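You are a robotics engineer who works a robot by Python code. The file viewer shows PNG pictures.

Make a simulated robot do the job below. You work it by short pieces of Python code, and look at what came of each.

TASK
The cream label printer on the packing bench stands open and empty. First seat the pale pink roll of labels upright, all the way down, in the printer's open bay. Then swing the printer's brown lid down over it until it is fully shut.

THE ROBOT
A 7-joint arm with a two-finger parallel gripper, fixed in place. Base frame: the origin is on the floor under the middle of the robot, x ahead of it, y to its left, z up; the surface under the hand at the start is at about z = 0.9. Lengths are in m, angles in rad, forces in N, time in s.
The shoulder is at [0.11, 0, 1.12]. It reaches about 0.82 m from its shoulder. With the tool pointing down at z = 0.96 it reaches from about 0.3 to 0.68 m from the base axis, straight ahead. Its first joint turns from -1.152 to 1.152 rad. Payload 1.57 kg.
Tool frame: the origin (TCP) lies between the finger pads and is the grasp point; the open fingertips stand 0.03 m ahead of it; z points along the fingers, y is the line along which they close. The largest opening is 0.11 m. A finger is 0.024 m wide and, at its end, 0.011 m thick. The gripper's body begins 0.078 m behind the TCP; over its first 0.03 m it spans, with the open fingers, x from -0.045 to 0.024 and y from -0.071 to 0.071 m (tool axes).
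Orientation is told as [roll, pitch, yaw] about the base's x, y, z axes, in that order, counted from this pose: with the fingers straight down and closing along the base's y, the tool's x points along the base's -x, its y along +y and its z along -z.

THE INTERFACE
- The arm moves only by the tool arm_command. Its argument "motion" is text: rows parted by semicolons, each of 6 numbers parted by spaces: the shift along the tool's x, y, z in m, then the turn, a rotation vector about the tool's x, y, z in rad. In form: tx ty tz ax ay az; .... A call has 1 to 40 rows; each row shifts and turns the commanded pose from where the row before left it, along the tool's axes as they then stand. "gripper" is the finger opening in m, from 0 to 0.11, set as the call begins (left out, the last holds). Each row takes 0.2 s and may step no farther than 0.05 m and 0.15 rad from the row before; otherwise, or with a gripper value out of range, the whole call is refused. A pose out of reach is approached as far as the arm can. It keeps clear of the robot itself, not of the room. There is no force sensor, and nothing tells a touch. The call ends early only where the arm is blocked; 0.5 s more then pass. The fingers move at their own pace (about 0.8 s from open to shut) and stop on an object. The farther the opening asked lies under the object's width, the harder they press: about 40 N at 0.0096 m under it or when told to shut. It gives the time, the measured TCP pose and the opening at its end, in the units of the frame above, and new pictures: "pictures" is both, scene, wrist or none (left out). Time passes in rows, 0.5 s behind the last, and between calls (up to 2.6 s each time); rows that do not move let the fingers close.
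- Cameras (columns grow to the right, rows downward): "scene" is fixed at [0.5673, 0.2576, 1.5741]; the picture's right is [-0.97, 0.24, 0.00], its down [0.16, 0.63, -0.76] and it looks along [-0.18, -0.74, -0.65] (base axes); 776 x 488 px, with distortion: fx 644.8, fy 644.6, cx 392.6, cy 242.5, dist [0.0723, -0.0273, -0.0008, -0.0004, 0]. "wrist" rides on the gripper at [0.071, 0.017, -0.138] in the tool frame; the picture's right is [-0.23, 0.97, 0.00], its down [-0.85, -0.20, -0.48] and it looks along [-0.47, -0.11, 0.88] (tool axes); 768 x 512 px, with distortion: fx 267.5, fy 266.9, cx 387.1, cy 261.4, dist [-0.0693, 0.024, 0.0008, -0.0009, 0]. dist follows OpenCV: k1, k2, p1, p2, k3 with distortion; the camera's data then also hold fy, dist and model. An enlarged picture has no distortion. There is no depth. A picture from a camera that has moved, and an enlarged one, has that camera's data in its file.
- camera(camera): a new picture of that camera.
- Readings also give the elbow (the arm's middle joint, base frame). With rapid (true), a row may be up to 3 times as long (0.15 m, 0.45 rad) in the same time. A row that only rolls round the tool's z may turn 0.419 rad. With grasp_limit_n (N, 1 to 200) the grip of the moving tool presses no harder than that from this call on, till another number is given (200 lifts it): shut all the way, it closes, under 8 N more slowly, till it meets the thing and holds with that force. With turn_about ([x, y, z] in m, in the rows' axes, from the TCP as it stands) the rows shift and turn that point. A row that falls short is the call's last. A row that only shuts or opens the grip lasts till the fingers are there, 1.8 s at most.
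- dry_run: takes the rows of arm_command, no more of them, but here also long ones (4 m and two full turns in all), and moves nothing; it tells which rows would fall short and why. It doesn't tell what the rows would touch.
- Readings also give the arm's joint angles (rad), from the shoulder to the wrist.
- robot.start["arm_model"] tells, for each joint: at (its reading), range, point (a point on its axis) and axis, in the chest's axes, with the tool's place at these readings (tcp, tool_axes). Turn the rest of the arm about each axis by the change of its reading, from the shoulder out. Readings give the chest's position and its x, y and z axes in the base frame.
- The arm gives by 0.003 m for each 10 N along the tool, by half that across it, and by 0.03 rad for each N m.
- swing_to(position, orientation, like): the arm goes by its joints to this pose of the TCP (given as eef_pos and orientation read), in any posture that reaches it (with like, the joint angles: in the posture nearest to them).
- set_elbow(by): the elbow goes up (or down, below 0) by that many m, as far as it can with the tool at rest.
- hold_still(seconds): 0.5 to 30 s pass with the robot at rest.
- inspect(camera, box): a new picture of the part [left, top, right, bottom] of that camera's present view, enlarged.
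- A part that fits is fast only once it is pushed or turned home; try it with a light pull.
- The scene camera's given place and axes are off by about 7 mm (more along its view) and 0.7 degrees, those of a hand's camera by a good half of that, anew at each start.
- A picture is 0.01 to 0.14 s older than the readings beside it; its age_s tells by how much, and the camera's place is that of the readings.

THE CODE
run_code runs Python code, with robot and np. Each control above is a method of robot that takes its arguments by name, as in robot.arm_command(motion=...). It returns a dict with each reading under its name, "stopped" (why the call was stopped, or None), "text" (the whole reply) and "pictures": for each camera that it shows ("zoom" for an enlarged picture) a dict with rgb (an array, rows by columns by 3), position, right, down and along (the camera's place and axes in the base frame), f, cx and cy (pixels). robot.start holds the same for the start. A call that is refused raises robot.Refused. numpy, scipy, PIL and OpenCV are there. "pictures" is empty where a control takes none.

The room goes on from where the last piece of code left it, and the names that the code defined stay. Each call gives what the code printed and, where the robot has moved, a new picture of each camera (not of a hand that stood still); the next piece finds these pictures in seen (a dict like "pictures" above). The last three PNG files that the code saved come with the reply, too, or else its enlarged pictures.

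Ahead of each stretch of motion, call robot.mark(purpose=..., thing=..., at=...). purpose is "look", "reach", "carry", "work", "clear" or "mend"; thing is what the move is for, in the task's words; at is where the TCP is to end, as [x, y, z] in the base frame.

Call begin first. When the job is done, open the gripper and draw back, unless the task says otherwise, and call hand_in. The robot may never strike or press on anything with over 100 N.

Request:
begin()

```text
The code runs in /workdir/runs/start0.
time_s: 0.0
eef_pos: [0.3414, -0.1481, 1.214]
orientation: [0.001, 0.001, 0.0]
gripper_width: 0.1099
joint angles: [0.325, -0.002, -0.072, 1.709, 0.0, 1.435, -0.396]
elbow: [0.1321, -0.0111, 1.4582]
chest position: [0.1095, 0.0005, 1.1194]
chest axes: [[1.0, -0.0002, 0.0], [0.0002, 1.0, 0.0], [0.0, 0.0, 1.0]]
at 0 s; pictures: scene, wrist
```

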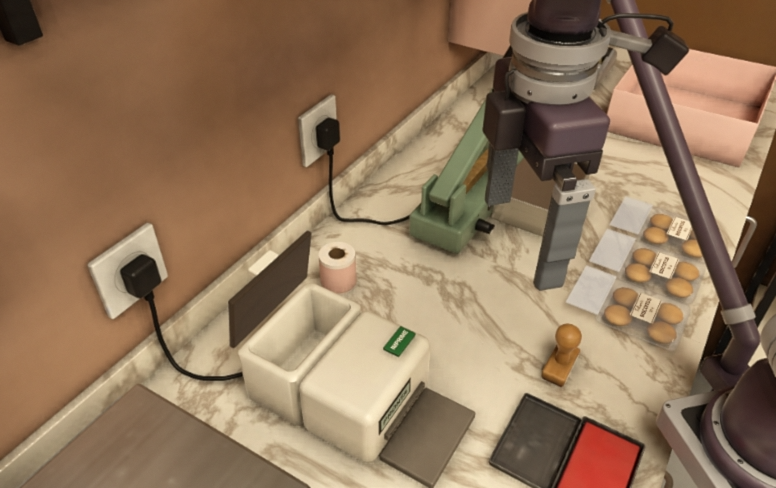

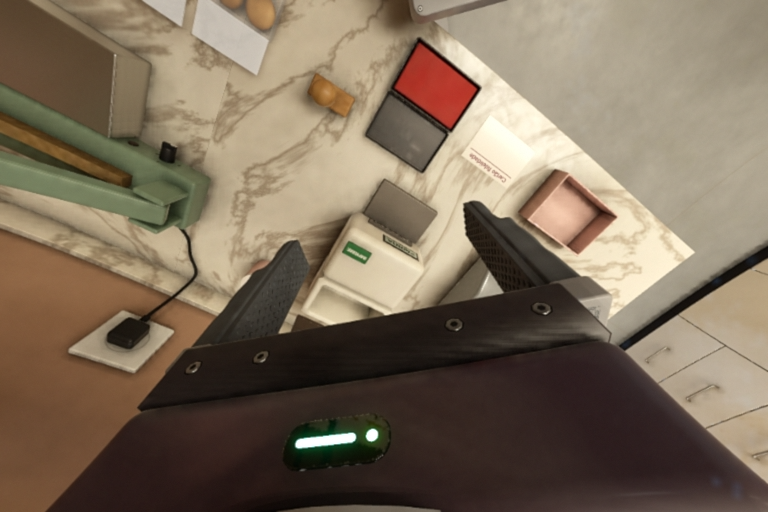

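```python
print(robot.start.keys())
print(robot.start['arm_model'])
for k,v in robot.start['pictures'].items():
    print(k,{a:b for a,b in v.items() if a!='rgb'})
print(robot.start['text'])
z=robot.inspect(camera='scene',box=[210,210,490,490])
z2=robot.inspect(camera='scene',box=[280,220,400,310])
print({a:b for a,b in z['pictures']['zoom'].items() if a!='rgb'}, z['pictures']['zoom']['rgb'].shape)
```

```text
dict_keys(['stopped', 'text', 'time_s', 'eef_pos', 'orientation', 'gripper_width', 'joint angles', 'elbow', 'chest position', 'chest axes', 'pictures', 'arm_model'])
{'at': [0.3255, -0.00175, -0.07086, 1.70798, -0.00017, 1.43536, -0.39602], 'range': [[-1.11701, 1.11701], [-1.46608, 2.05949], [-2.56563, 2.56563], [0.03491, 2.56563], [-2.86234, 2.86234], [-2.00713, 2.00713], [-3.00197, 3.00197]], 'point': [[0.0, 0.0, -0.114], [0.0, 0.0, 0.0], [-0.0002, 0.0001, 0.1009], [0.0243, -0.0102, 0.3364], [0.0989, -0.0414, 0.3526], [0.2324, -0.1476, 0.3303], [0.2324, -0.1476, 0.2663]], 'axis': [[0.0, 0.0, -1.0], [0.3198, 0.9475, 0.0], [-0.0017, 0.0006, 1.0], [0.386, 0.9225, 0.0001], [0.9141, -0.3825, -0.1349], [0.386, 0.9225, -0.0001], [0.0, -0.0001, -1.0]], 'slides': [False, False, False, False, False, False, False], 'tcp': [0.2324, -0.1476, 0.0933], 'tool_axes': [[-1.0, 0.0002, 0.0], [0.0002, 1.0, -0.0001], [0.0, -0.0001, -1.0]]}
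scene {'position': array([0.5673, 0.2576, 1.5741]), 'right': array([-0.9706,  0.2409,  0.    ]), 'down': array([ 0.1572,  0.6334, -0.7577]), 'along': array([-0.1825, -0.7354, -0.6526]), 'f': 644.8, 'cx': 392.6, 'cy': 242.5, 'fy': 644.6, 'dist': array([ 0.0723, -0.0273, -0.0008, -0.0004,  0.    ]), 'model': 'radial', 'age_s': 0.036}
wrist {'position': array([ 0.2711, -0.1317,  1.3514]), 'right': array([ 2.279e-01,  9.736e-01, -6.000e-04]), 'down': array([ 0.8552, -0.1999,  0.478 ]), 'along': array([ 0.4653, -0.1095, -0.8783]), 'f': 267.5, 'cx': 387.1, 'cy': 261.4, 'fy': 266.9, 'dist': array([-0.0693,  0.024 ,  0.0008, -0.0009,  0.    ]), 'model': 'radial', 'age_s': 0.036}
time_s: 0.0
eef_pos: [0.3414, -0.1481, 1.214]
orientation: [0.001, 0.001, 0.0]
gripper_width: 0.1099
joint angles: [0.325, -0.002, -0.072, 1.709, 0.0, 1.435, -0.396]
elbow: [0.1321, -0.0111, 1.4582]
chest position: [0.1095, 0.0005, 1.1194]
chest axes: [[1.0, -0.0002, 0.0], [0.0002, 1.0, 0.0], [0.0, 0.0, 1.0]]
Traceback (most recent call last):
  File "code1", line 6, in <module>
    z=robot.inspect(camera='scene',box=[210,210,490,490])
Refused: 490 is not a number from 0 to 488
at 0 s; pictures: none, as the robot has not moved
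```

```python
z=robot.inspect(camera='scene',box=[210,210,490,488])
z2=robot.inspect(camera='scene',box=[280,220,400,310])
z3=robot.inspect(camera='scene',box=[220,220,380,400])
for q in (z,z2,z3): print({a:b for a,b in q['pictures']['zoom'].items() if a!='rgb'}, q['pictures']['zoom']['rgb'].shape)
```

```text
{'position': array([0.5673, 0.2576, 1.5741]), 'right': array([-0.9706,  0.2409,  0.    ]), 'down': array([ 0.1572,  0.6334, -0.7577]), 'along': array([-0.1825, -0.7354, -0.6526]), 'f': 1139.2, 'cx': 462.3, 'cy': 57.4, 'age_s': 0.036} (487, 776, 3)
{'position': array([0.5673, 0.2576, 1.5741]), 'right': array([-0.9706,  0.2409,  0.    ]), 'down': array([ 0.1572,  0.6334, -0.7577]), 'along': array([-0.1825, -0.7354, -0.6526]), 'f': 3491.8, 'cx': 672.0, 'cy': 121.7, 'age_s': 0.036} (487, 776, 3)
{'position': array([0.5673, 0.2576, 1.5741]), 'right': array([-0.9706,  0.2409,  0.    ]), 'down': array([ 0.1572,  0.6334, -0.7577]), 'along': array([-0.1825, -0.7354, -0.6526]), 'f': 1751.4, 'cx': 638.0, 'cy': 61.0, 'age_s': 0.036} (487, 776, 3)
at 0 s; pictures: 002_zoom.png, 003_zoom.png, 004_zoom.png
```

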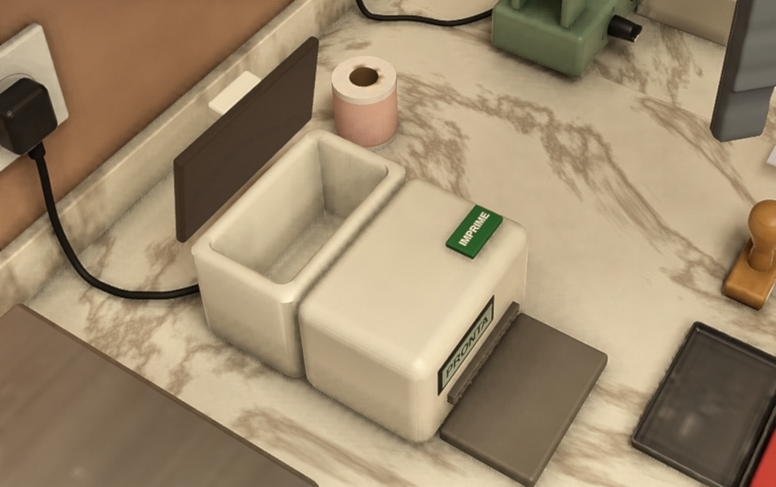

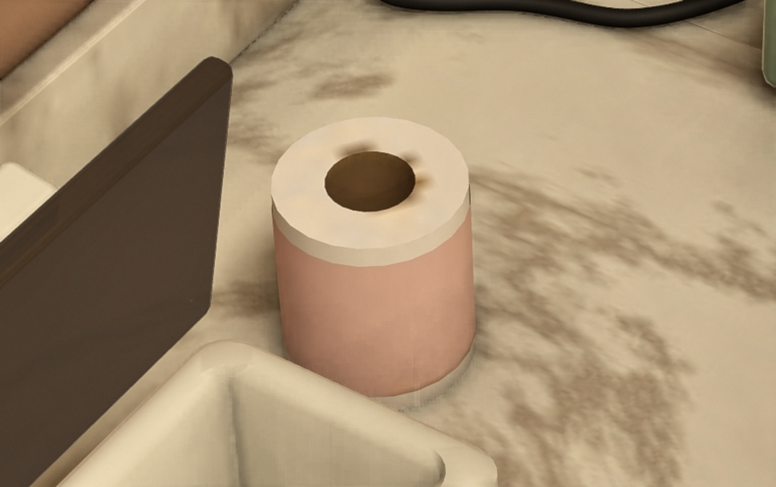

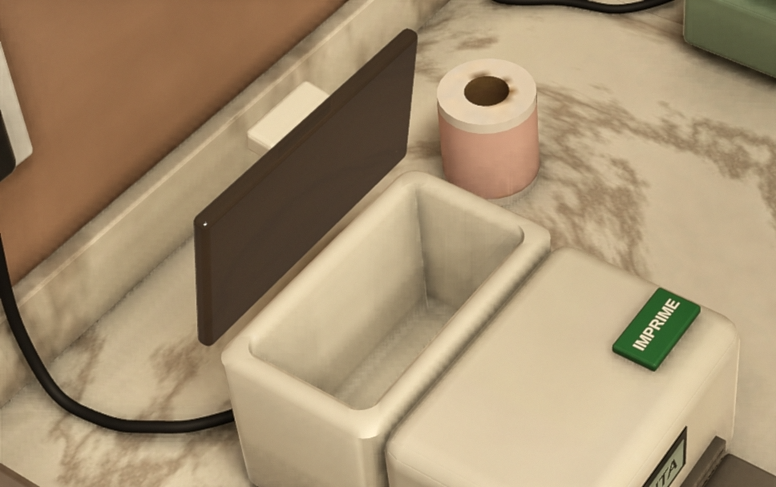

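```python
import cv2
from PIL import Image
S1,S2,S3=[q['pictures']['zoom'] for q in (z,z2,z3)]
def ray(p,u,v):
    if 'dist' in p and p.get('dist') is not None:
        K=np.array([[p['f'],0,p['cx']],[0,p.get('fy',p['f']),p['cy']],[0,0,1.]])
        x,y=cv2.undistortPoints(np.array([[[u,v]]],float),K,np.array(p['dist'],float))[0,0]
    else:
        x,y=(u-p['cx'])/p['f'],(v-p['cy'])/p['f']
    d=p['right']*x+p['down']*y+p['along']
    return np.array(p['position']),d/np.linalg.norm(d)
def onz(p,u,v,zz):
    o,d=ray(p,u,v); return o+d*(zz-o[2])/d[2]
def tri(*obs):
    A=np.zeros((3,3));b=np.zeros(3);R=[]
    for p,u,v in obs:
        o,d=ray(p,u,v);M=np.eye(3)-np.outer(d,d);A+=M;b+=M@o;R.append((o,M))
    x=np.linalg.solve(A,b)
    return x,[round(float(np.linalg.norm(M@(x-o))),4) for o,M in R]
def proj(p,X):
    d=np.array(X)-p['position'];x,y=d@p['right']/(d@p['along']),d@p['down']/(d@p['along'])
    if p.get('dist') is not None:
        k1,k2,p1,p2,k3=p['dist'];r2=x*x+y*y;s=1+k1*r2+k2*r2*r2
        x,y=x*s+2*p1*x*y+p2*(r2+2*x*x),y*s+p1*(r2+2*y*y)+2*p2*x*y
    return np.array([p['cx']+p['f']*x,p['cy']+p.get('fy',p['f'])*y])
np.set_printoptions(precision=4,suppress=True)
W1=robot.inspect(camera='wrist',box=[230,170,470,340])['pictures']['zoom']
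W2=robot.inspect(camera='wrist',box=[290,20,530,190])['pictures']['zoom']
S4=robot.inspect(camera='scene',box=[370,310,660,488])['pictures']['zoom']
```

```text
at 0 s; pictures: 005_zoom.png, 006_zoom.png, 007_zoom.png
```

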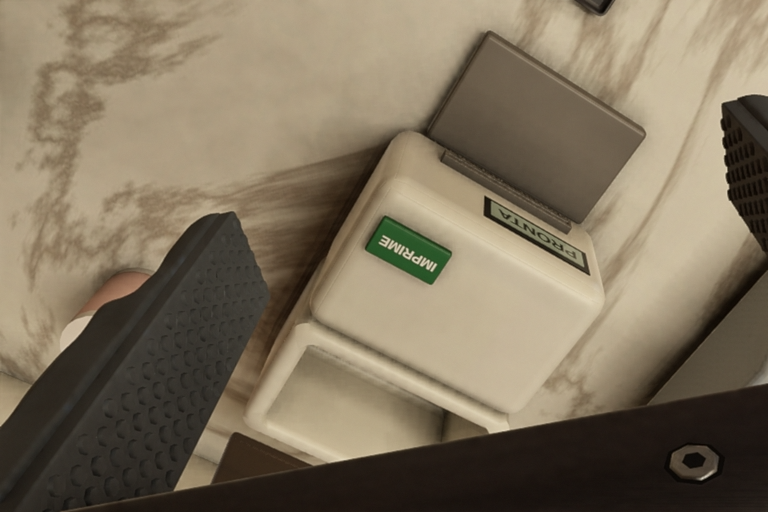

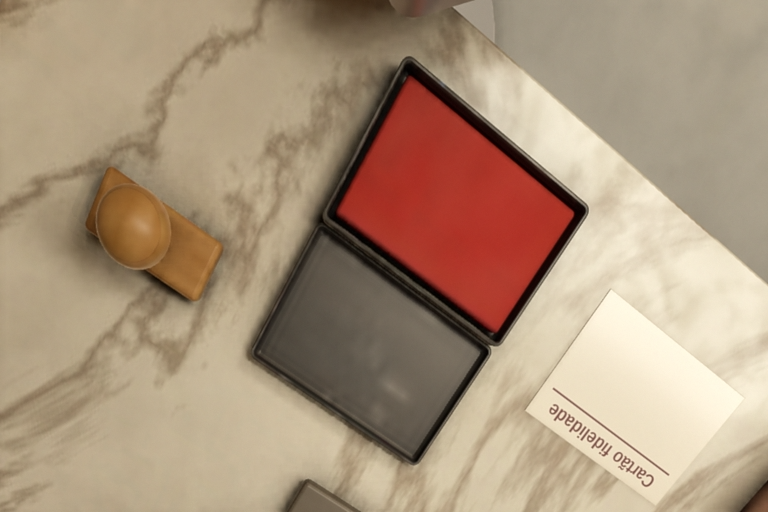

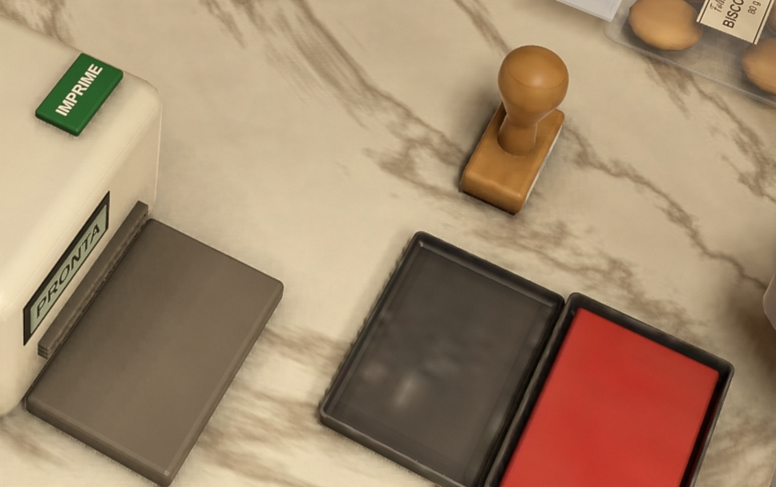

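```python
pairs={
'tray far R':((S4,283,283),(W1,489,31)),
'tray near R':((S4,166,481),(W1,647,131)),
'btn a':((S4,123,71),(W1,385,216)),
'btn b':((S4,82,53),(W1,364,250)),
'btn c':((S4,36,114),(W1,433,285)),
'btn d':((S4,77,133),(W1,452,252)),
'pad a':((S4,420,232),(W2,251,354)),
'pad b':((S4,319,412),(W2,415,464)),
'pad c':((S4,734,367),(W2,408,57)),
'red a':((S4,579,308),(W2,337,216)),
'red b':((S4,719,371),(W2,410,77)),
'stamp ball':((S4,533,80),(W2,133,226)),
'disp a':((S4,109,192),(W1,485,196)),
'disp b':((S4,24,345),(W1,584,252)),
'bay inner far-front':((S3,525,233),(W1,307,344)),
'bay inner far-back':((S3,414,183),(W1,264,417)),
}
for k,v in pairs.items(): print(k,*tri(*v))
```

```text
tray far R [ 0.358  -0.1588  0.912 ] [0.0043, 0.0043]
tray near R [ 0.435  -0.0822  0.9093] [0.0044, 0.0044]
btn a [ 0.4167 -0.2253  0.9957] [0.0036, 0.0036]
btn b [ 0.4319 -0.2408  0.9954] [0.0028, 0.0028]
btn c [ 0.4596 -0.2119  0.9955] [0.0028, 0.0028]
btn d [ 0.4445 -0.1981  0.9942] [0.0035, 0.0035]
pad a [ 0.2875 -0.1723  0.9097] [0.0032, 0.0032]
pad b [ 0.364  -0.0969  0.9096] [0.0039, 0.0039]
pad c [ 0.1883 -0.071   0.9186] [0.0033, 0.0033]
red a [ 0.2383 -0.1144  0.9164] [0.003, 0.003]
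red b [ 0.1951 -0.0711  0.9178] [0.0033, 0.0033]
stamp ball [ 0.2255 -0.2045  0.9622] [0.0034, 0.0034]
disp a [ 0.4314 -0.1798  0.9697] [0.0075, 0.0075]
disp b [ 0.4831 -0.132   0.95  ] [0.0037, 0.0037]
bay inner far-front [ 0.4823 -0.291   0.9911] [0.0031, 0.0031]
bay inner far-back [ 0.5265 -0.3346  0.9901] [0.0043, 0.0043]
at 0 s; pictures: none, as the robot has not moved
```

```python
for zz in (0.985,0.99):
  print(zz)
  for k,(u,v) in {'in far-front':(527,233),'in far-back':(414,180),'in near-back':(243,346),'in near-front':(362,414),'out far-back':(410,168),'out near-back':(219,354),'out near-front':(370,443),'out far-front':(553,238)}.items():
    print(k,onz(S3,u,v,zz))
for zz in (0.9,0.905):
  print('roll bottom right/left',onz(S2,476,345,zz),onz(S2,283,345,zz), 'front', onz(S2,392,411,zz))
for zz in (0.96,0.965,0.97,0.975):
  print('roll top',zz,onz(S2,370,181,zz),np.linalg.norm(onz(S2,272,185,zz)-onz(S2,469,181,zz)))
```

```text
0.985
in far-front [ 0.4818 -0.3003  0.985 ]
in far-back [ 0.5274 -0.3475  0.985 ]
in near-back [ 0.6144 -0.2637  0.985 ]
in near-front [ 0.5689 -0.2147  0.985 ]
out far-back [ 0.5281 -0.3561  0.985 ]
out near-back [ 0.6247 -0.2617  0.985 ]
out near-front [ 0.5675 -0.1991  0.985 ]
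out far-front [ 0.4708 -0.2943  0.985 ]
0.99
in far-front [ 0.4825 -0.2955  0.99  ]
in far-back [ 0.5277 -0.3423  0.99  ]
in near-back [ 0.614  -0.2593  0.99  ]
in near-front [ 0.5689 -0.2107  0.99  ]
out far-back [ 0.5284 -0.3509  0.99  ]
out near-back [ 0.6243 -0.2573  0.99  ]
out near-front [ 0.5675 -0.1953  0.99  ]
out far-front [ 0.4716 -0.2896  0.99  ]
roll bottom right/left [ 0.4539 -0.4236  0.9   ] [ 0.5055 -0.4364  0.9   ] front [ 0.4809 -0.4041  0.9   ]
roll bottom right/left [ 0.4547 -0.4185  0.905 ] [ 0.5059 -0.4312  0.905 ] front [ 0.4816 -0.3992  0.905 ]
roll top 0.96 [ 0.4788 -0.4303  0.96  ] 0.05195198584632848
roll top 0.965 [ 0.4795 -0.4247  0.965 ] 0.051528992963684565
roll top 0.97 [ 0.4803 -0.4191  0.97  ] 0.051106000081040596
roll top 0.975 [ 0.481  -0.4135  0.975 ] 0.050683007198396635
at 0 s; pictures: none, as the robot has not moved
```

```python
C=np.array([0.548,-0.277,0.99]); a=np.radians(44.2)
U=np.array([np.cos(a),np.sin(a),0]);Wd=np.array([np.sin(a),-np.cos(a),0])
def pf(X): d=np.array(X)-C; return np.array([d@U,d@Wd,X[2]])
def onpl(p,u,v,n,X0):
    o,d=ray(p,u,v); return o+d*((X0-o)@n)/(d@n)
for k,(u,v) in {'in far-front':(527,233),'in far-back':(414,180),'in near-back':(243,346),'in near-front':(362,414),'out far-back':(410,168),'out near-back':(219,354),'out near-front':(370,443),'out far-front':(553,238)}.items():
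    print(k,pf(onz(S3,u,v,.99)))
for uu in (0.06,0.065,0.07):
  print(uu)
  for k,(u,v,s) in {'top far in':(418,34,-1),'top far out':(407,28,-1),'bot far':(408,157,-1),'top near in':(207,226,1),'top near out':(194,219,1),'bot near in':(210,346,1),'bot near out':(198,340,1)}.items():
    print(' ',k,pf(onpl(S3,u,v,U,C+s*uu*U)))
print('floor corner',pf(onpl(S3,428,298,U,C-0.06*U)),pf(onpl(S3,428,298,Wd,C+0.032*Wd)))
sc=robot.start['pictures']['scene']
for u,v in [(30,474),(120,400),(350,198),(420,140),(480,82)]: print('wall base',pf(onz(sc,u,v,0.9)))
for u,v in [(408,235),(458,254),(478,225)]: print('sealer',onz(sc,u,v,0.9),pf(onz(sc,u,v,0.9)))
G=robot.inspect(camera='scene',box=[440,0,720,300])['pictures']['zoom']
L=robot.inspect(camera='scene',box=[220,225,340,365])['pictures']['zoom']
L2=robot.inspect(camera='scene',box=[220,280,370,430])['pictures']['zoom']
```

```text
in far-front [-0.0599 -0.0324  0.99  ]
in far-back [-0.0601  0.0327  0.99  ]
in near-back [0.0596 0.0333 0.99  ]
in near-front [ 0.0612 -0.033   0.99  ]
out far-back [-0.0656  0.0393  0.99  ]
out near-back [0.0684 0.0391 0.99  ]
out near-front [ 0.071 -0.045  0.99 ]
out far-front [-0.0636 -0.0443  0.99  ]
0.06
  top far in [-0.06    0.0205  1.0855]
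  top far out [-0.06    0.0264  1.0863]
  bot far [-0.06    0.0347  1.0041]
  top near in [0.06   0.0382 1.0617]
  top near out [0.06   0.0452 1.062 ]
  bot near in [0.06   0.0546 0.977 ]
  bot near out [0.06   0.0617 0.9766]
0.065
  top far in [-0.065   0.0249  1.08  ]
  top far out [-0.065   0.0309  1.0809]
  bot far [-0.065   0.0392  0.9978]
  top near in [0.065  0.032  1.0696]
  top near out [0.065  0.0388 1.0698]
  bot near in [0.065  0.0481 0.9862]
  bot near out [0.065  0.0551 0.9857]
0.07
  top far in [-0.07    0.0292  1.0746]
  top far out [-0.07    0.0353  1.0754]
  bot far [-0.07    0.0438  0.9914]
  top near in [0.07   0.0257 1.0774]
  top near out [0.07   0.0325 1.0777]
  bot near in [0.07   0.0416 0.9953]
  bot near out [0.07   0.0485 0.9949]
floor corner [-0.06    0.0325  0.9067] [-0.0594  0.032   0.9076]
wall base [0.2692 0.177  0.9   ]
wall base [0.1523 0.1715 0.9   ]
wall base [-0.3399  0.169   0.9   ]
wall base [-0.568   0.1602  0.9   ]
wall base [-0.8482  0.1676  0.9   ]
sealer [ 0.35   -0.5141  0.9   ] [-0.3072  0.032   0.9   ]
sealer [ 0.2859 -0.4505  0.9   ] [-0.3088 -0.0584  0.9   ]
sealer [ 0.2312 -0.511   0.9   ] [-0.3903 -0.0531  0.9   ]
at 0 s; pictures: 008_zoom.png, 009_zoom.png, 010_zoom.png
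```

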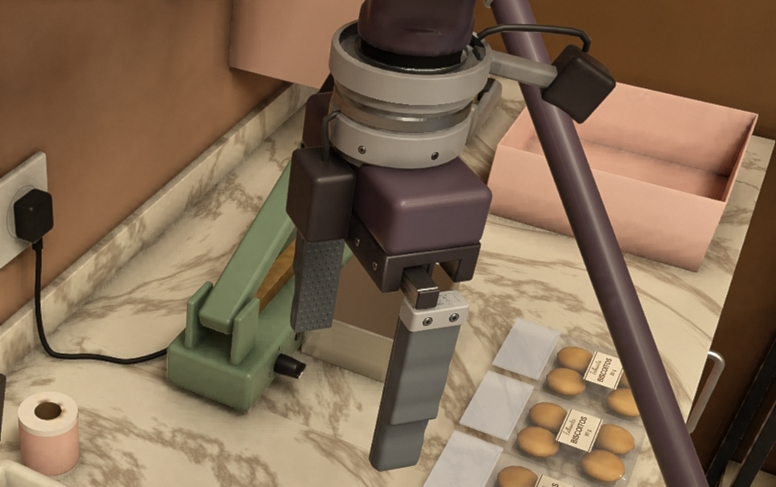

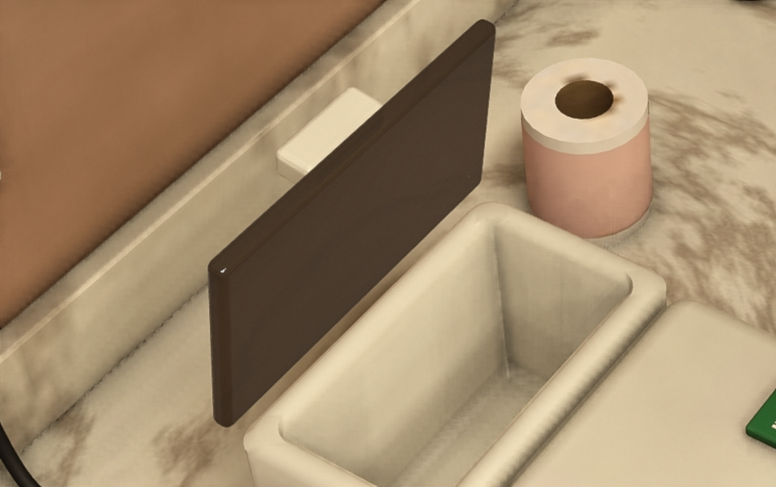

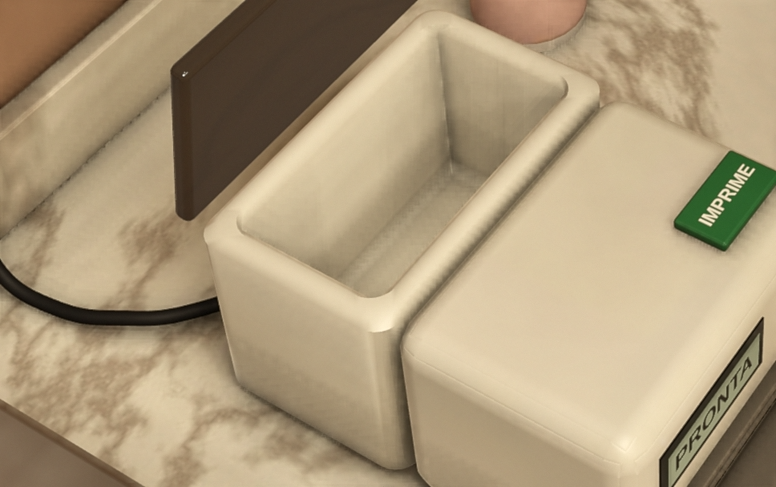

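```python
from scipy.spatial.transform import Rotation as Rot, Slerp
from scipy.interpolate import CubicSpline
R0=np.diag([-1.,1,-1])
def ori(r,p,y): return Rot.from_euler('xyz',[r,p,y]).as_matrix()@R0
def wf(u,w,zz): X=C+u*U+w*Wd; return np.array([X[0],X[1],zz])
yaw=a-np.pi/2
def RT(t): return ori(0,-np.radians(t),yaw)
cmd=[np.array(robot.start['eef_pos'],float),ori(0,0,0)]
def rows(poses,st=None):
    p,R=st or cmd; out=[]
    for q,Q in poses:
        out.append(np.r_[R.T@(q-p),Rot.from_matrix(R.T@Q).as_rotvec()]); p,R=q,Q
    return out
def txt(rs): return '; '.join(' '.join('%.6f'%x for x in r) for r in rs)
def path(way,n,st=None):
    """smooth path through waypoints, eased at both ends"""
    p,R=st or cmd
    P=np.array([p]+[w[0] for w in way]); Rs=Rot.from_matrix([R]+[w[1] for w in way])
    d=np.linalg.norm(np.diff(P,axis=0),axis=1)+0.1*(Rs[:-1].inv()*Rs[1:]).magnitude()+1e-6
    s=np.r_[0,np.cumsum(d)]/d.sum()
    from scipy.interpolate import PchipInterpolator
    loc=np.array([pf(x) for x in P]); cs=PchipInterpolator(s,loc); sl=Slerp(s,Rs)
    t=np.arange(1,n+1)/n; e=np.clip(0.25*t+0.75*(0.5-0.5*np.cos(np.pi*t)),0,1)
    return [(wf(*cs(x)),sl(x).as_matrix()) for x in e]
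def go(poses,**kw):
    rs=rows(poses)
    r=robot.arm_command(motion=txt(rs),**kw)
    cmd[0],cmd[1]=poses[-1]
    Rm=ori(*r['orientation'])
    print('stopped',r['stopped'],'t',r['time_s'],'pos',r['eef_pos'],'pf',pf(r['eef_pos']),'err',np.array(r['eef_pos'])-cmd[0],'rot err',Rot.from_matrix(Rm@cmd[1].T).as_rotvec(),'grip',r['gripper_width'],'q',r['joint angles'],'elbow',r['elbow'])
    return r
roll=np.array([0.479,-0.428,0.95]); print(pf(roll))
keys=[(roll-0.09*RT(20)[:,2],RT(20)),(roll,RT(20)),(wf(-0.15,-0.015,1.06),RT(20)),(wf(0,0,1.055),RT(20)),(wf(0,0,0.957),RT(20)),(wf(0,-0.02,1.13),RT(20)),(wf(0.0,0.06,1.13),RT(20)),(wf(0,0.06,1.09),RT(15)),(wf(0,0.06,1.09),RT(10)),(wf(0,-0.02,1.03),RT(5))]
print(robot.dry_run(motion=txt(rows(keys)))['text'])
# tab of the lid
for uu in (0.018,0.02,0.022):
  print(uu,[pf(onpl(L,u,v,U,C+s*uu*U)) for u,v,s in [(352,87,-1),(277,153,1),(278,172,1),(383,105,-1)]])
# gripper outline in the scene picture
im=G['rgb'].copy()
T=np.array(robot.start['eef_pos']);R=ori(*robot.start['orientation'])
def box(im,p,T,R,xs,ys,zs,col):
    import itertools
    V=list(itertools.product(xs,ys,zs))
    for i in range(8):
        for j in range(i):
            if sum(x!=y for x,y in zip(V[i],V[j]))==1:
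                cv2.line(im,tuple(np.round(proj(p,T+R@V[i])).astype(int)),tuple(np.round(proj(p,T+R@V[j])).astype(int)),col,1)
box(im,G,T,R,(-.045,.024),(-.071,.071),(-.078,-.108),(255,255,0))
box(im,G,T,R,(-.012,.012),(.055,.066),(.03,-.078),(0,255,0))
box(im,G,T,R,(-.012,.012),(-.055,-.066),(.03,-.078),(0,255,0))
Image.fromarray(im).resize((1552,974)).save('g.png')
```

```text
[-0.1547  0.0601  0.95  ]
every row is in reach
0.018 [array([-0.018 ,  0.0499,  1.0759]), array([0.018 , 0.0516, 1.0734]), array([0.018 , 0.053 , 1.0642]), array([-0.018 ,  0.0369,  1.0739])]
0.02 [array([-0.02  ,  0.052 ,  1.0734]), array([0.02  , 0.0494, 1.0761]), array([0.02  , 0.0507, 1.0669]), array([-0.02  ,  0.0389,  1.0715])]
0.022 [array([-0.022 ,  0.0541,  1.0709]), array([0.022 , 0.0471, 1.0788]), array([0.022 , 0.0484, 1.0697]), array([-0.022 ,  0.0409,  1.069 ])]
at 0 s; pictures: scene, wrist, g.png
```

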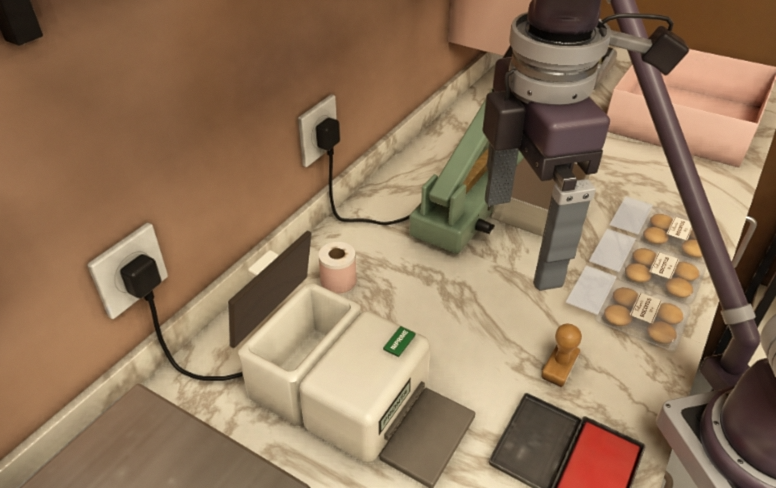

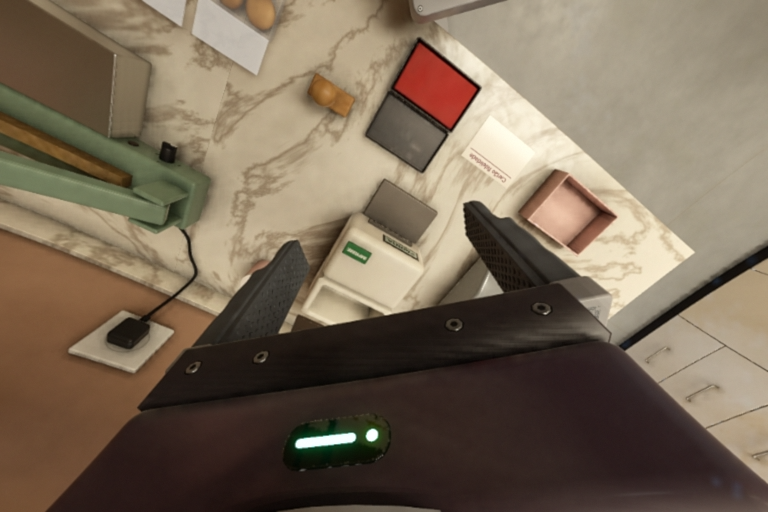

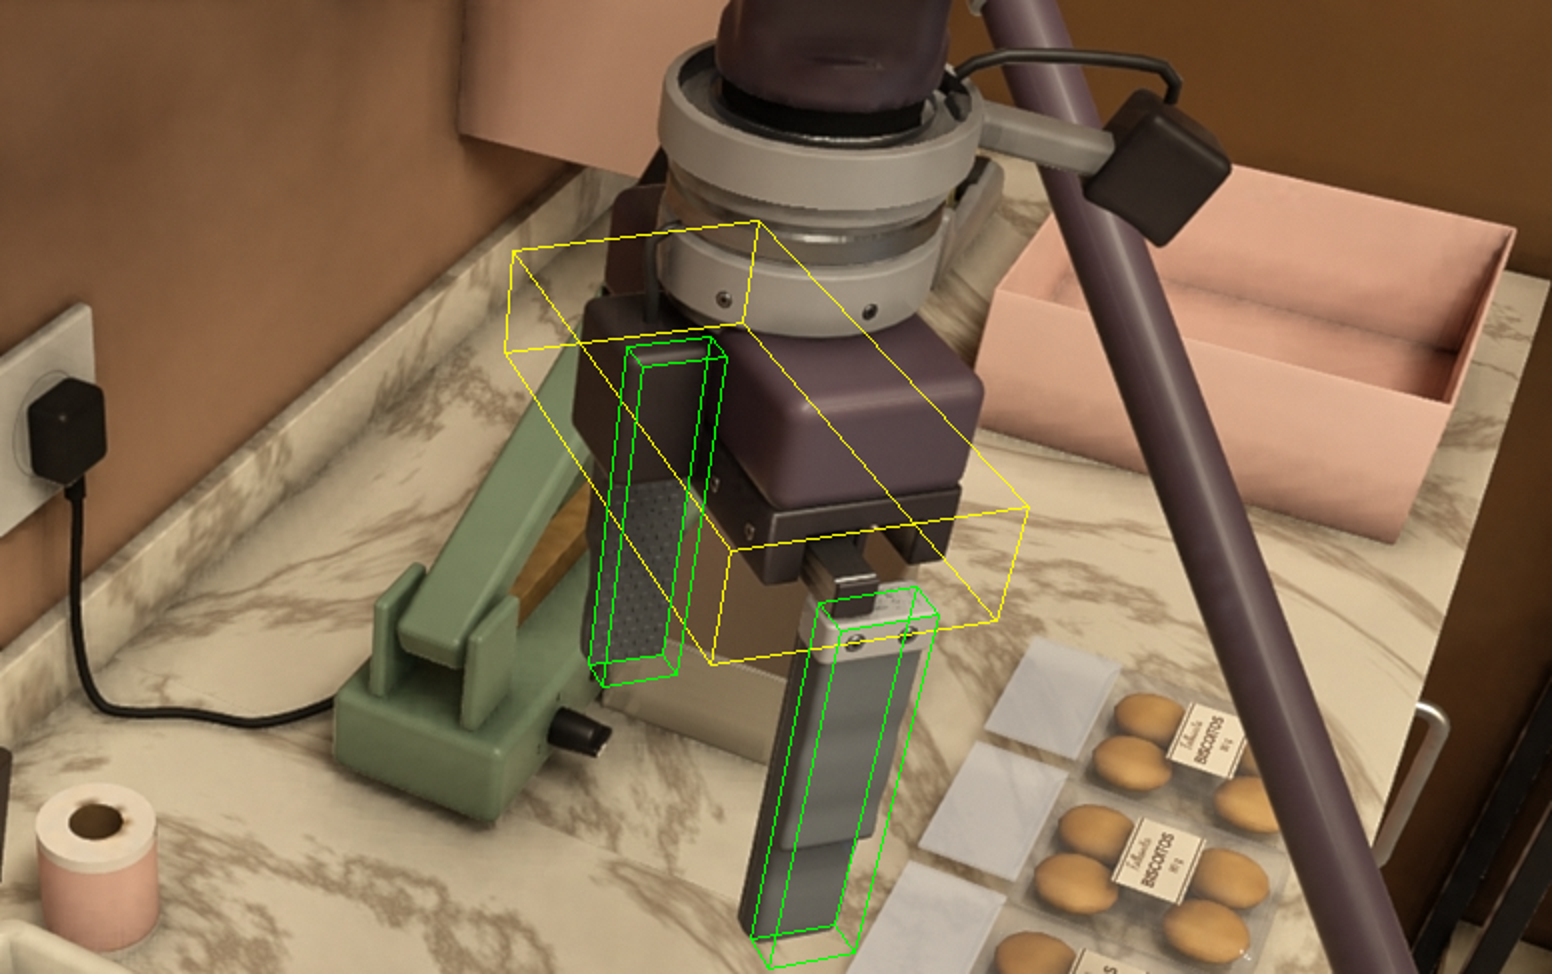

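```python
Wa=robot.start['pictures']['wrist']; Sa=robot.start['pictures']['scene']
pre=roll-0.10*RT(20)[:,2]
robot.mark(purpose='reach',thing='pale pink roll of labels',at=roll.tolist())
ps=path([(wf(-0.135,-0.08,1.125),ori(0,-np.radians(13),yaw*0.65)),(pre,RT(20))],13)
print(np.array([[np.linalg.norm(r[:3]),np.linalg.norm(r[3:])] for r in rows(ps)]).max(0))
r1=go(ps,gripper=0.085)
```

```text
[0.0355 0.1027]
stopped None t 3.1 pos [0.4545, -0.4033, 1.0409] pf [-0.1551  0.0254  1.0409] err [-0.0007  0.0002 -0.0031] rot err [-0.0032  0.0048 -0.0007] grip 0.0849 q [0.606, 0.691, -0.286, 1.415, 0.269, 0.721, -0.171] elbow [0.2989, -0.1414, 1.3642]
at 3 s; pictures: scene, wrist
```

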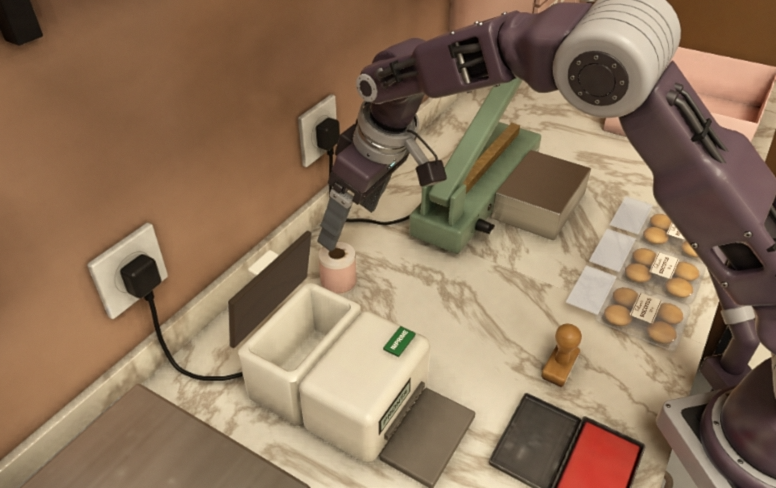

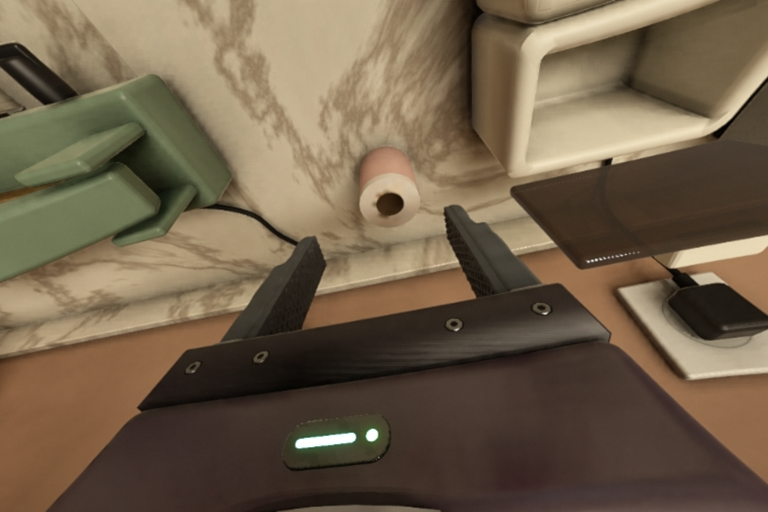

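```python
Wb=seen['wrist']; Sb=seen['scene']
print({a_:b for a_,b in Wb.items() if a_!='rgb'})
W3=robot.inspect(camera='wrist',box=[290,130,490,270])['pictures']['zoom']
W4=robot.inspect(camera='wrist',box=[460,0,768,280])['pictures']['zoom']
S5=robot.inspect(camera='scene',box=[270,160,420,300])['pictures']['zoom']
```

```text
{'position': array([ 0.3875, -0.3089,  1.1496]), 'right': array([0.8472, 0.526 , 0.0741]), 'down': array([ 0.3057, -0.5969,  0.7418]), 'along': array([ 0.4344, -0.6058, -0.6665]), 'f': 267.5, 'cx': 387.1, 'cy': 261.4, 'fy': 266.9, 'dist': array([-0.0693,  0.024 ,  0.0008, -0.0009,  0.    ]), 'model': 'radial', 'age_s': 0.022}
at 3 s; pictures: 015_zoom.png, 016_zoom.png, 017_zoom.png
```

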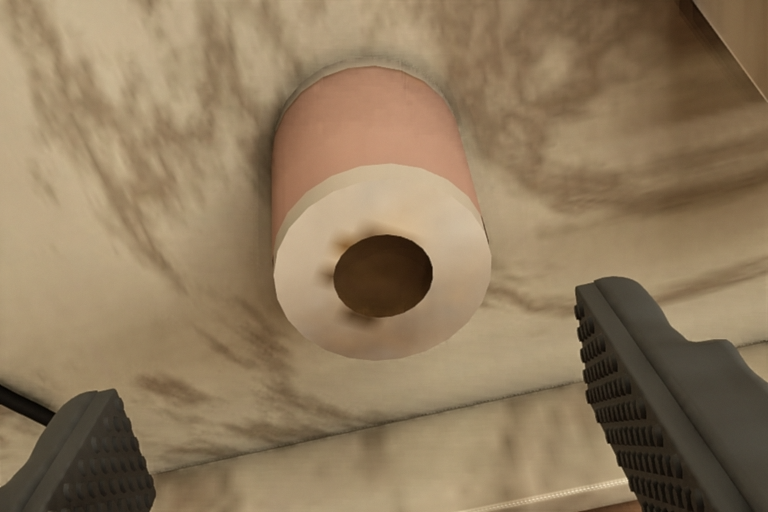

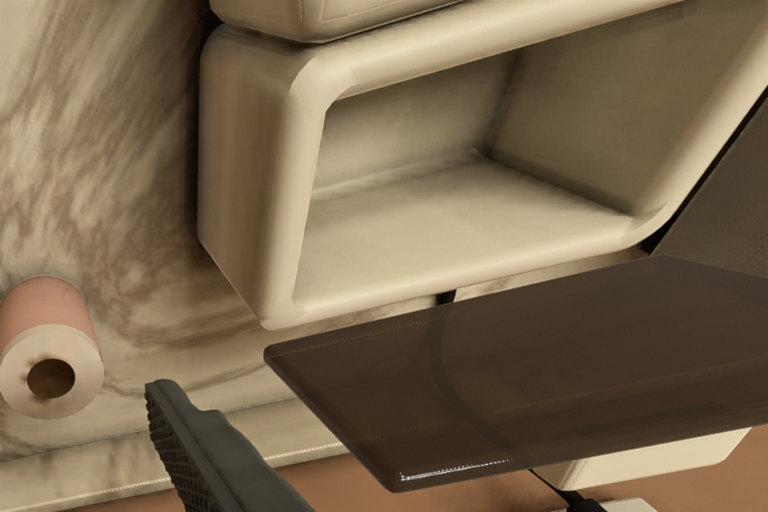

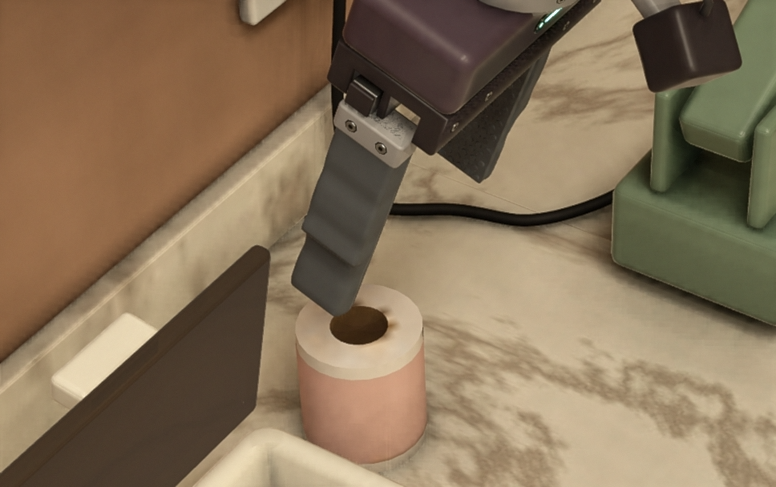

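```python
def projv(p,X):
    d=X-p['position'];zc=d@p['along'];x,y=d@p['right']/zc,d@p['down']/zc
    if p.get('dist') is not None:
        k1,k2,p1,p2,k3=p['dist'];r2=x*x+y*y;s=1+k1*r2+k2*r2*r2
        x,y=x*s+2*p1*x*y+p2*(r2+2*x*x),y*s+p1*(r2+2*y*y)+2*p2*x*y
    return np.stack([p['cx']+p['f']*x,p['cy']+p.get('fy',p['f'])*y],-1)
xs=np.arange(0.15,0.70,0.001); ys=np.arange(-0.62,-0.02,0.001)
XX,YY=np.meshgrid(xs,ys)
def rect(p,zz=0.9):
    X=np.stack([XX,YY,np.full_like(XX,zz)],-1); uv=projv(p,X).astype(np.float32)
    return cv2.remap(p['rgb'],uv[...,0],uv[...,1],cv2.INTER_CUBIC)
ra,rb,rc=rect(Sa),rect(Wa),rect(Wb)
Image.fromarray(np.hstack([ra,rb,rc])).save('rect.png')
F1=robot.inspect(camera='wrist',box=[270,215,360,295])['pictures']['zoom']
F2=robot.inspect(camera='wrist',box=[420,190,510,270])['pictures']['zoom']
Image.fromarray(np.hstack([F1['rgb'],F2['rgb']])).save('f.png')
for k,v in {'roll top':((S2,370,181),(W3,383,275.5)),'lid top far':((S3,418,34),(W4,390,490)),'lid bot far':((S3,408,157),(W4,264,350))}.items():
    x,e=tri(*v);print(k,x,pf(x),e)
```

```text
roll top [ 0.4769 -0.42    0.9634] [-0.1506  0.0529  0.9634] [0.0052, 0.0052]
lid top far [ 0.5182 -0.3382  1.079 ] [-0.064   0.0231  1.079 ] [0.0021, 0.0021]
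lid bot far [ 0.5271 -0.3465  0.9974] [-0.0635  0.0353  0.9974] [0.0034, 0.0034]
at 3 s; pictures: rect.png, f.png
```

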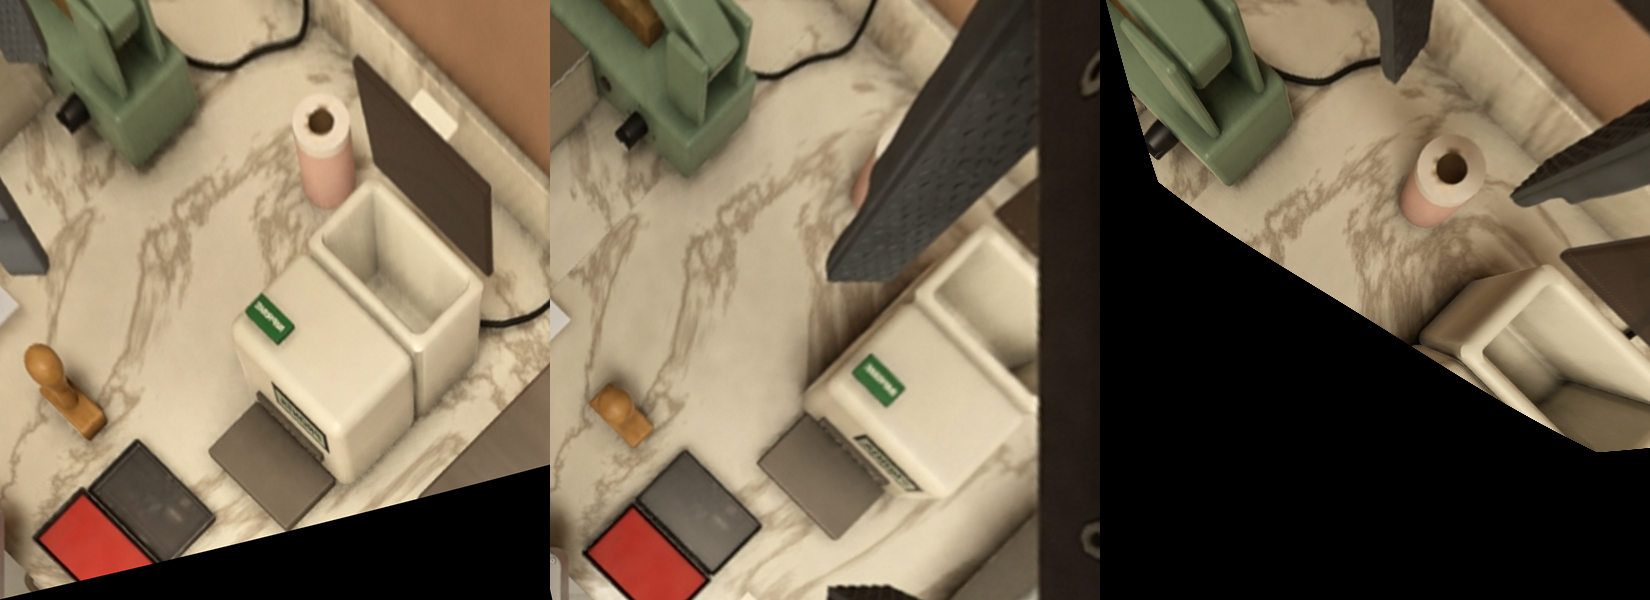

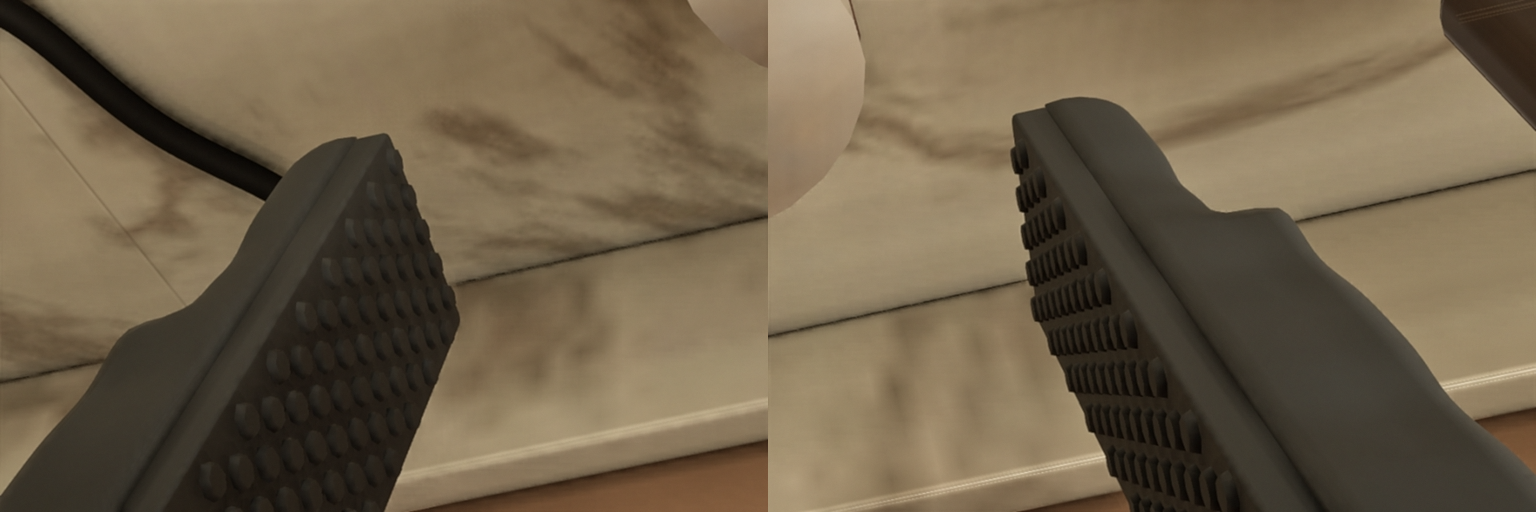

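```python
from scipy.optimize import least_squares
def hp(im):
    g=cv2.cvtColor(im,cv2.COLOR_RGB2GRAY).astype(np.float32); g=np.log(g+5)
    return cv2.GaussianBlur(g,(0,0),1.0)-cv2.GaussianBlur(g,(0,0),7)
def match(A,B,pts,h=16,s=18,thr=0.7):
    A,B=hp(A),hp(B);out=[]
    for x,y in pts:
        t=A[y-h:y+h+1,x-h:x+h+1]; im=B[y-h-s:y+h+s+1,x-h-s:x+h+s+1]
        if im.shape!=(2*(h+s)+1,)*2: continue
        m=cv2.matchTemplate(im,t,cv2.TM_CCOEFF_NORMED); j,i=np.unravel_index(m.argmax(),m.shape)
        if m[j,i]<thr or not(0<i<2*s and 0<j<2*s): continue
        dx=0.5*(m[j,i-1]-m[j,i+1])/(m[j,i-1]-2*m[j,i]+m[j,i+1]); dy=0.5*(m[j-1,i]-m[j+1,i])/(m[j-1,i]-2*m[j,i]+m[j+1,i])
        out.append((x,y,x+i-s+dx,y+j-s+dy,m[j,i]))
    return np.array(out)
pa=[(75,225),(65,260),(150,250),(175,220),(205,195),(235,175),(265,150),(140,290),(165,280),(135,330),(125,360),(255,215),(190,250),(45,315),(420,455),(395,480),(215,530),(325,75)]
pb=[(175,220),(205,195),(235,175),(265,150),(255,215),(275,240),(190,245),(270,195),(265,255),(325,75),(165,235)]
mA=match(ra,rb,pa); mB=match(ra,rc,pb)
print(np.c_[mA[:,:2],mA[:,2:4]-mA[:,:2],mA[:,4]]);print(np.c_[mB[:,:2],mB[:,2:4]-mB[:,:2],mB[:,4]])
```

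```text
[[ 75.     225.      -5.551    6.1983   0.9661]
 [150.     250.      -5.297    6.4262   0.9842]
 [175.     220.      -5.0327   6.7327   0.9909]
 [205.     195.      -5.006    7.1176   0.9891]
 [235.     175.      -5.2186   7.5428   0.9845]
 [265.     150.      -4.9669   8.0837   0.9827]
 [140.     290.      -5.1157   5.1805   0.9897]
 [165.     280.      -5.1817   6.1878   0.9873]
 [135.     330.      -5.1849   4.5592   0.9813]
 [125.     360.      -5.24     5.0428   0.9843]
 [255.     215.      -4.9218   7.451    0.9903]
 [190.     250.      -5.0201   6.7393   0.9897]
 [ 45.     315.      -5.7584   6.0671   0.976 ]
 [420.     455.       3.0047  17.0275   0.9083]
 [325.      75.      -5.2765   8.9689   0.9662]]
[[205.     195.      -6.7762  12.8781   0.9809]
 [235.     175.      -6.8996  13.6147   0.9735]
 [265.     150.      -5.8878  13.4495   0.9693]
 [255.     215.      -6.3415  13.0236   0.9805]
 [275.     240.      -6.2699  13.5524   0.9788]
 [270.     195.      -6.6862  14.0082   0.978 ]
 [265.     255.      -6.3399  13.8147   0.9584]
 [325.      75.      -4.8078  15.2348   0.7803]]
at 3 s; pictures: none, as the robot has not moved
```

```python
poseA=(np.array(robot.start['eef_pos']),ori(*robot.start['orientation']))
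poseB=(np.array(r1['eef_pos']),ori(*r1['orientation']))
def tool_of(p):
    # tool pose from the wrist camera's nominal pose
    Rc=np.c_[p['right'],p['down'],p['along']]
    return Rc
def corr(p,x):
    q=dict(p); Rc=np.c_[p['right'],p['down'],p['along']]
    sc_=np.linalg.norm(np.array(p['position'])-Sa['position'])<1e-3
    d=x[0:6] if sc_ else x[6:12]
    q['position']=p['position']+Rc@d[:3]; Rn=Rc@Rot.from_rotvec(d[3:]).as_matrix()
    q['right'],q['down'],q['along']=Rn.T
    return q
def g2w(x,y): return np.array([xs[0]+x*0.001,ys[0]+y*0.001,0.9])
planar=[]
for m,Wx in ((mA,Wa),(mB,Wb)):
    for r_ in m:
        if r_[4]>0.95: planar.append(((Sa,*proj(Sa,g2w(r_[0],r_[1]))),(Wx,*proj(Wx,g2w(r_[2],r_[3])))))
free=[pairs[k] for k in ('tray far R','tray near R','btn a','btn b','btn c','btn d','red a','red b','stamp ball')]+[((S2,370,181),(W3,383,275.5))]
def resid(x,verbose=False):
    r=[]
    r+=list(x[0:3]/np.array([.004,.004,.007]))+list(x[3:6]/0.008)+list(x[6:9]/0.0025)+list(x[9:12]/0.005)+[(x[12]-0.9)/0.005]
    for A,B in planar:
        r+=list((onz(corr(A[0],x),A[1],A[2],x[12])-onz(corr(B[0],x),B[1],B[2],x[12]))[:2]/0.0008)
    for A,B in free:
        o1,d1=ray(corr(A[0],x),A[1],A[2]);o2,d2=ray(corr(B[0],x),B[1],B[2]);n=np.cross(d1,d2);r.append((o1-o2)@n/np.linalg.norm(n)/0.001)
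    # fingertip inner corners, wrist
    hw,zt=x[13],x[14]; r+=[(hw-0.0115)/0.001,(zt-0.0295)/0.001,(x[18]-0.0005)/0.0007]
    g=0.0849/2+x[18]
    for p,u,v,X in ((F1,388,134,(hw,-g,zt)),(F1,460,320,(-hw,-g,zt)),(F2,245,114,(hw,g,zt))):
        r+=list((proj(corr(p,x),poseB[0]+poseB[1]@np.array(X))-(u,v))/6)
    # finger screws, scene
    sx,sy,sz=x[15:18]; r+=[(sy-0.016)/0.002,(sz+0.072)/0.01]
    for p,po,g,uvs in ((G,poseA,0.1099/2,((427,321),(453.5,317))),(S5,poseB,0.0849/2,((351,126),(381,148)))):
        for s_,uv in zip((-1,1),uvs):
            r+=list((proj(corr(p,x),po[0]+po[1]@np.array([s_*sx,g+sy,sz]))-uv)/(p['f']*0.0012))
    return np.array(r)
x0=np.r_[np.zeros(12),0.9,0.0115,0.03,0.006,0.016,-0.07,0.0005]
sol=least_squares(resid,x0,x_scale=0.001);X=sol.x;print(X,sol.cost,len(sol.fun));print(np.round(sol.fun,1))
print('sd',np.sqrt(np.diag(np.linalg.inv(sol.jac.T@sol.jac))))
def T2(*obs): return tri(*[(corr(p,X),u,v) for p,u,v in obs])
for k,v in {'roll top':((S2,370,181),(W3,383,275.5)),'lid top far':((S3,418,34),(W4,390,490)),'lid bot far':((S3,408,157),(W4,264,350)),'btn':pairs['btn b'],'in far-front':((S3,525,233),(W4,327,103))}.items():
    x,e=T2(*v);print(k,x,pf(x),e)
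```

```text
[ 0.0009  0.0021  0.003  -0.0074  0.0048 -0.009   0.0012 -0.0018  0.0034
 -0.0033  0.0069 -0.0012  0.9002  0.0116  0.0287  0.0065  0.0147 -0.0706
  0.001 ] 14.587181864713168 84
[ 0.2  0.5  0.4 -0.9  0.6 -1.1  0.5 -0.7  1.4 -0.7  1.4 -0.2  0.   0.2
 -0.5  0.2 -0.2  0.  -0.1  0.1 -0.1  0.4 -0.   0.1 -0.1 -0.2  0.9  0.
 -0.  -0.2  1.4 -0.3  0.5 -0.1 -0.2 -0.  -0.3 -0.1 -1.1  0.3  0.6  0.2
  0.3  0.5 -0.1 -0.7  0.7 -0.1  0.3 -0.  -0.4  0.4 -0.5  0.1 -1.   1.4
  1.6  1.  -0.7 -0.8  0.8 -1.4 -0.8 -0.  -0.7  0.1 -0.8  0.7  0.1 -0.4
  0.1 -0.5 -0.2  0.1 -0.6  0.1 -0.  -0.3 -0.1 -0.3 -0.4  0.3 -0.4  0.4]
sd [0.0016 0.0024 0.0021 0.0025 0.0021 0.0029 0.0005 0.0008 0.0015 0.003
 0.0022 0.0027 0.0023 0.0004 0.0009 0.0004 0.001  0.0019 0.0004]
roll top [ 0.476  -0.415   0.9604] [-0.1478  0.0487  0.9604] [0.0003, 0.0003]
lid top far [ 0.5158 -0.3345  1.0752] [-0.0632  0.0188  1.0752] [0.0021, 0.0021]
lid bot far [ 0.5256 -0.3428  0.9936] [-0.0619  0.0315  0.9936] [0.0017, 0.0017]
btn [ 0.4304 -0.2338  0.995 ] [-0.0542 -0.1129  0.995 ] [0.0004, 0.0004]
in far-front [ 0.48   -0.2838  0.9897] [-0.0535 -0.0425  0.9897] [0.0, 0.0]
at 3 s; pictures: none, as the robot has not moved
```

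```python
S3c=corr(S3,X)
for zz in (0.986,0.99):
  cs=np.array([onz(S3c,u,v,zz) for u,v in [(527,233),(414,180),(243,346),(362,414)]])
  print(zz,cs.mean(0),np.degrees(np.arctan2(*((cs[2]-cs[1]+cs[3]-cs[0])[1::-1]))),np.degrees(np.arctan2(*((cs[1]-cs[0]+cs[2]-cs[3])[1::-1]))))
C=cs.mean(0); a=np.radians(44.5)
U=np.array([np.cos(a),np.sin(a),0]);Wd=np.array([np.sin(a),-np.cos(a),0]); yaw=a-np.pi/2
def poly(im,p,P,col,closed=True,k=2):
    uv=(projv(corr(p,X),np.array(P))+0.5)*k-0.5
    cv2.polylines(im,[np.round(uv*8).astype(np.int32)],closed,col,1,cv2.LINE_AA,3)
def circ(c,r): return [np.array(c)+r*np.array([np.cos(t),np.sin(t),0]) for t in np.linspace(0,2*np.pi,48)]
def rectp(hu,hw,zz): return [wf(-hu,-hw,zz),wf(hu,-hw,zz),wf(hu,hw,zz),wf(-hu,hw,zz)]
def overlay(p,name,extra=None):
    im=cv2.resize(p['rgb'],None,fx=2,fy=2,interpolation=cv2.INTER_CUBIC)
    poly(im,p,rectp(.058,.031,.988),(255,0,0));poly(im,p,rectp(.058,.031,.908),(0,0,255));poly(im,p,rectp(.07,.043,.984),(0,255,255))
    poly(im,p,[wf(-.068,.043,.993),wf(.068,.043,.993),wf(.068,.028,1.076),wf(-.068,.028,1.076)],(255,255,0))
    if extra: extra(im,p)
    Image.fromarray(im).save(name)
def ex(im,p):
    poly(im,p,circ((.476,-.415,.9604),.0255),(0,255,0));poly(im,p,circ((.476,-.415,.9),.0255),(0,255,0))
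overlay(S3,'o1.png',ex);overlay(W4,'o2.png',ex);overlay(W1,'o3.png',ex)
print(pf((.476,-.415,.9604)))
```

```text
0.986 [ 0.5439 -0.2681  0.986 ] 44.29270686390126 -45.96738688256789
0.99 [ 0.544  -0.2645  0.99  ] 44.29270686390125 -45.96738688256784
[-0.154   0.0597  0.9604]
at 3 s; pictures: o1.png, o2.png, o3.png
```

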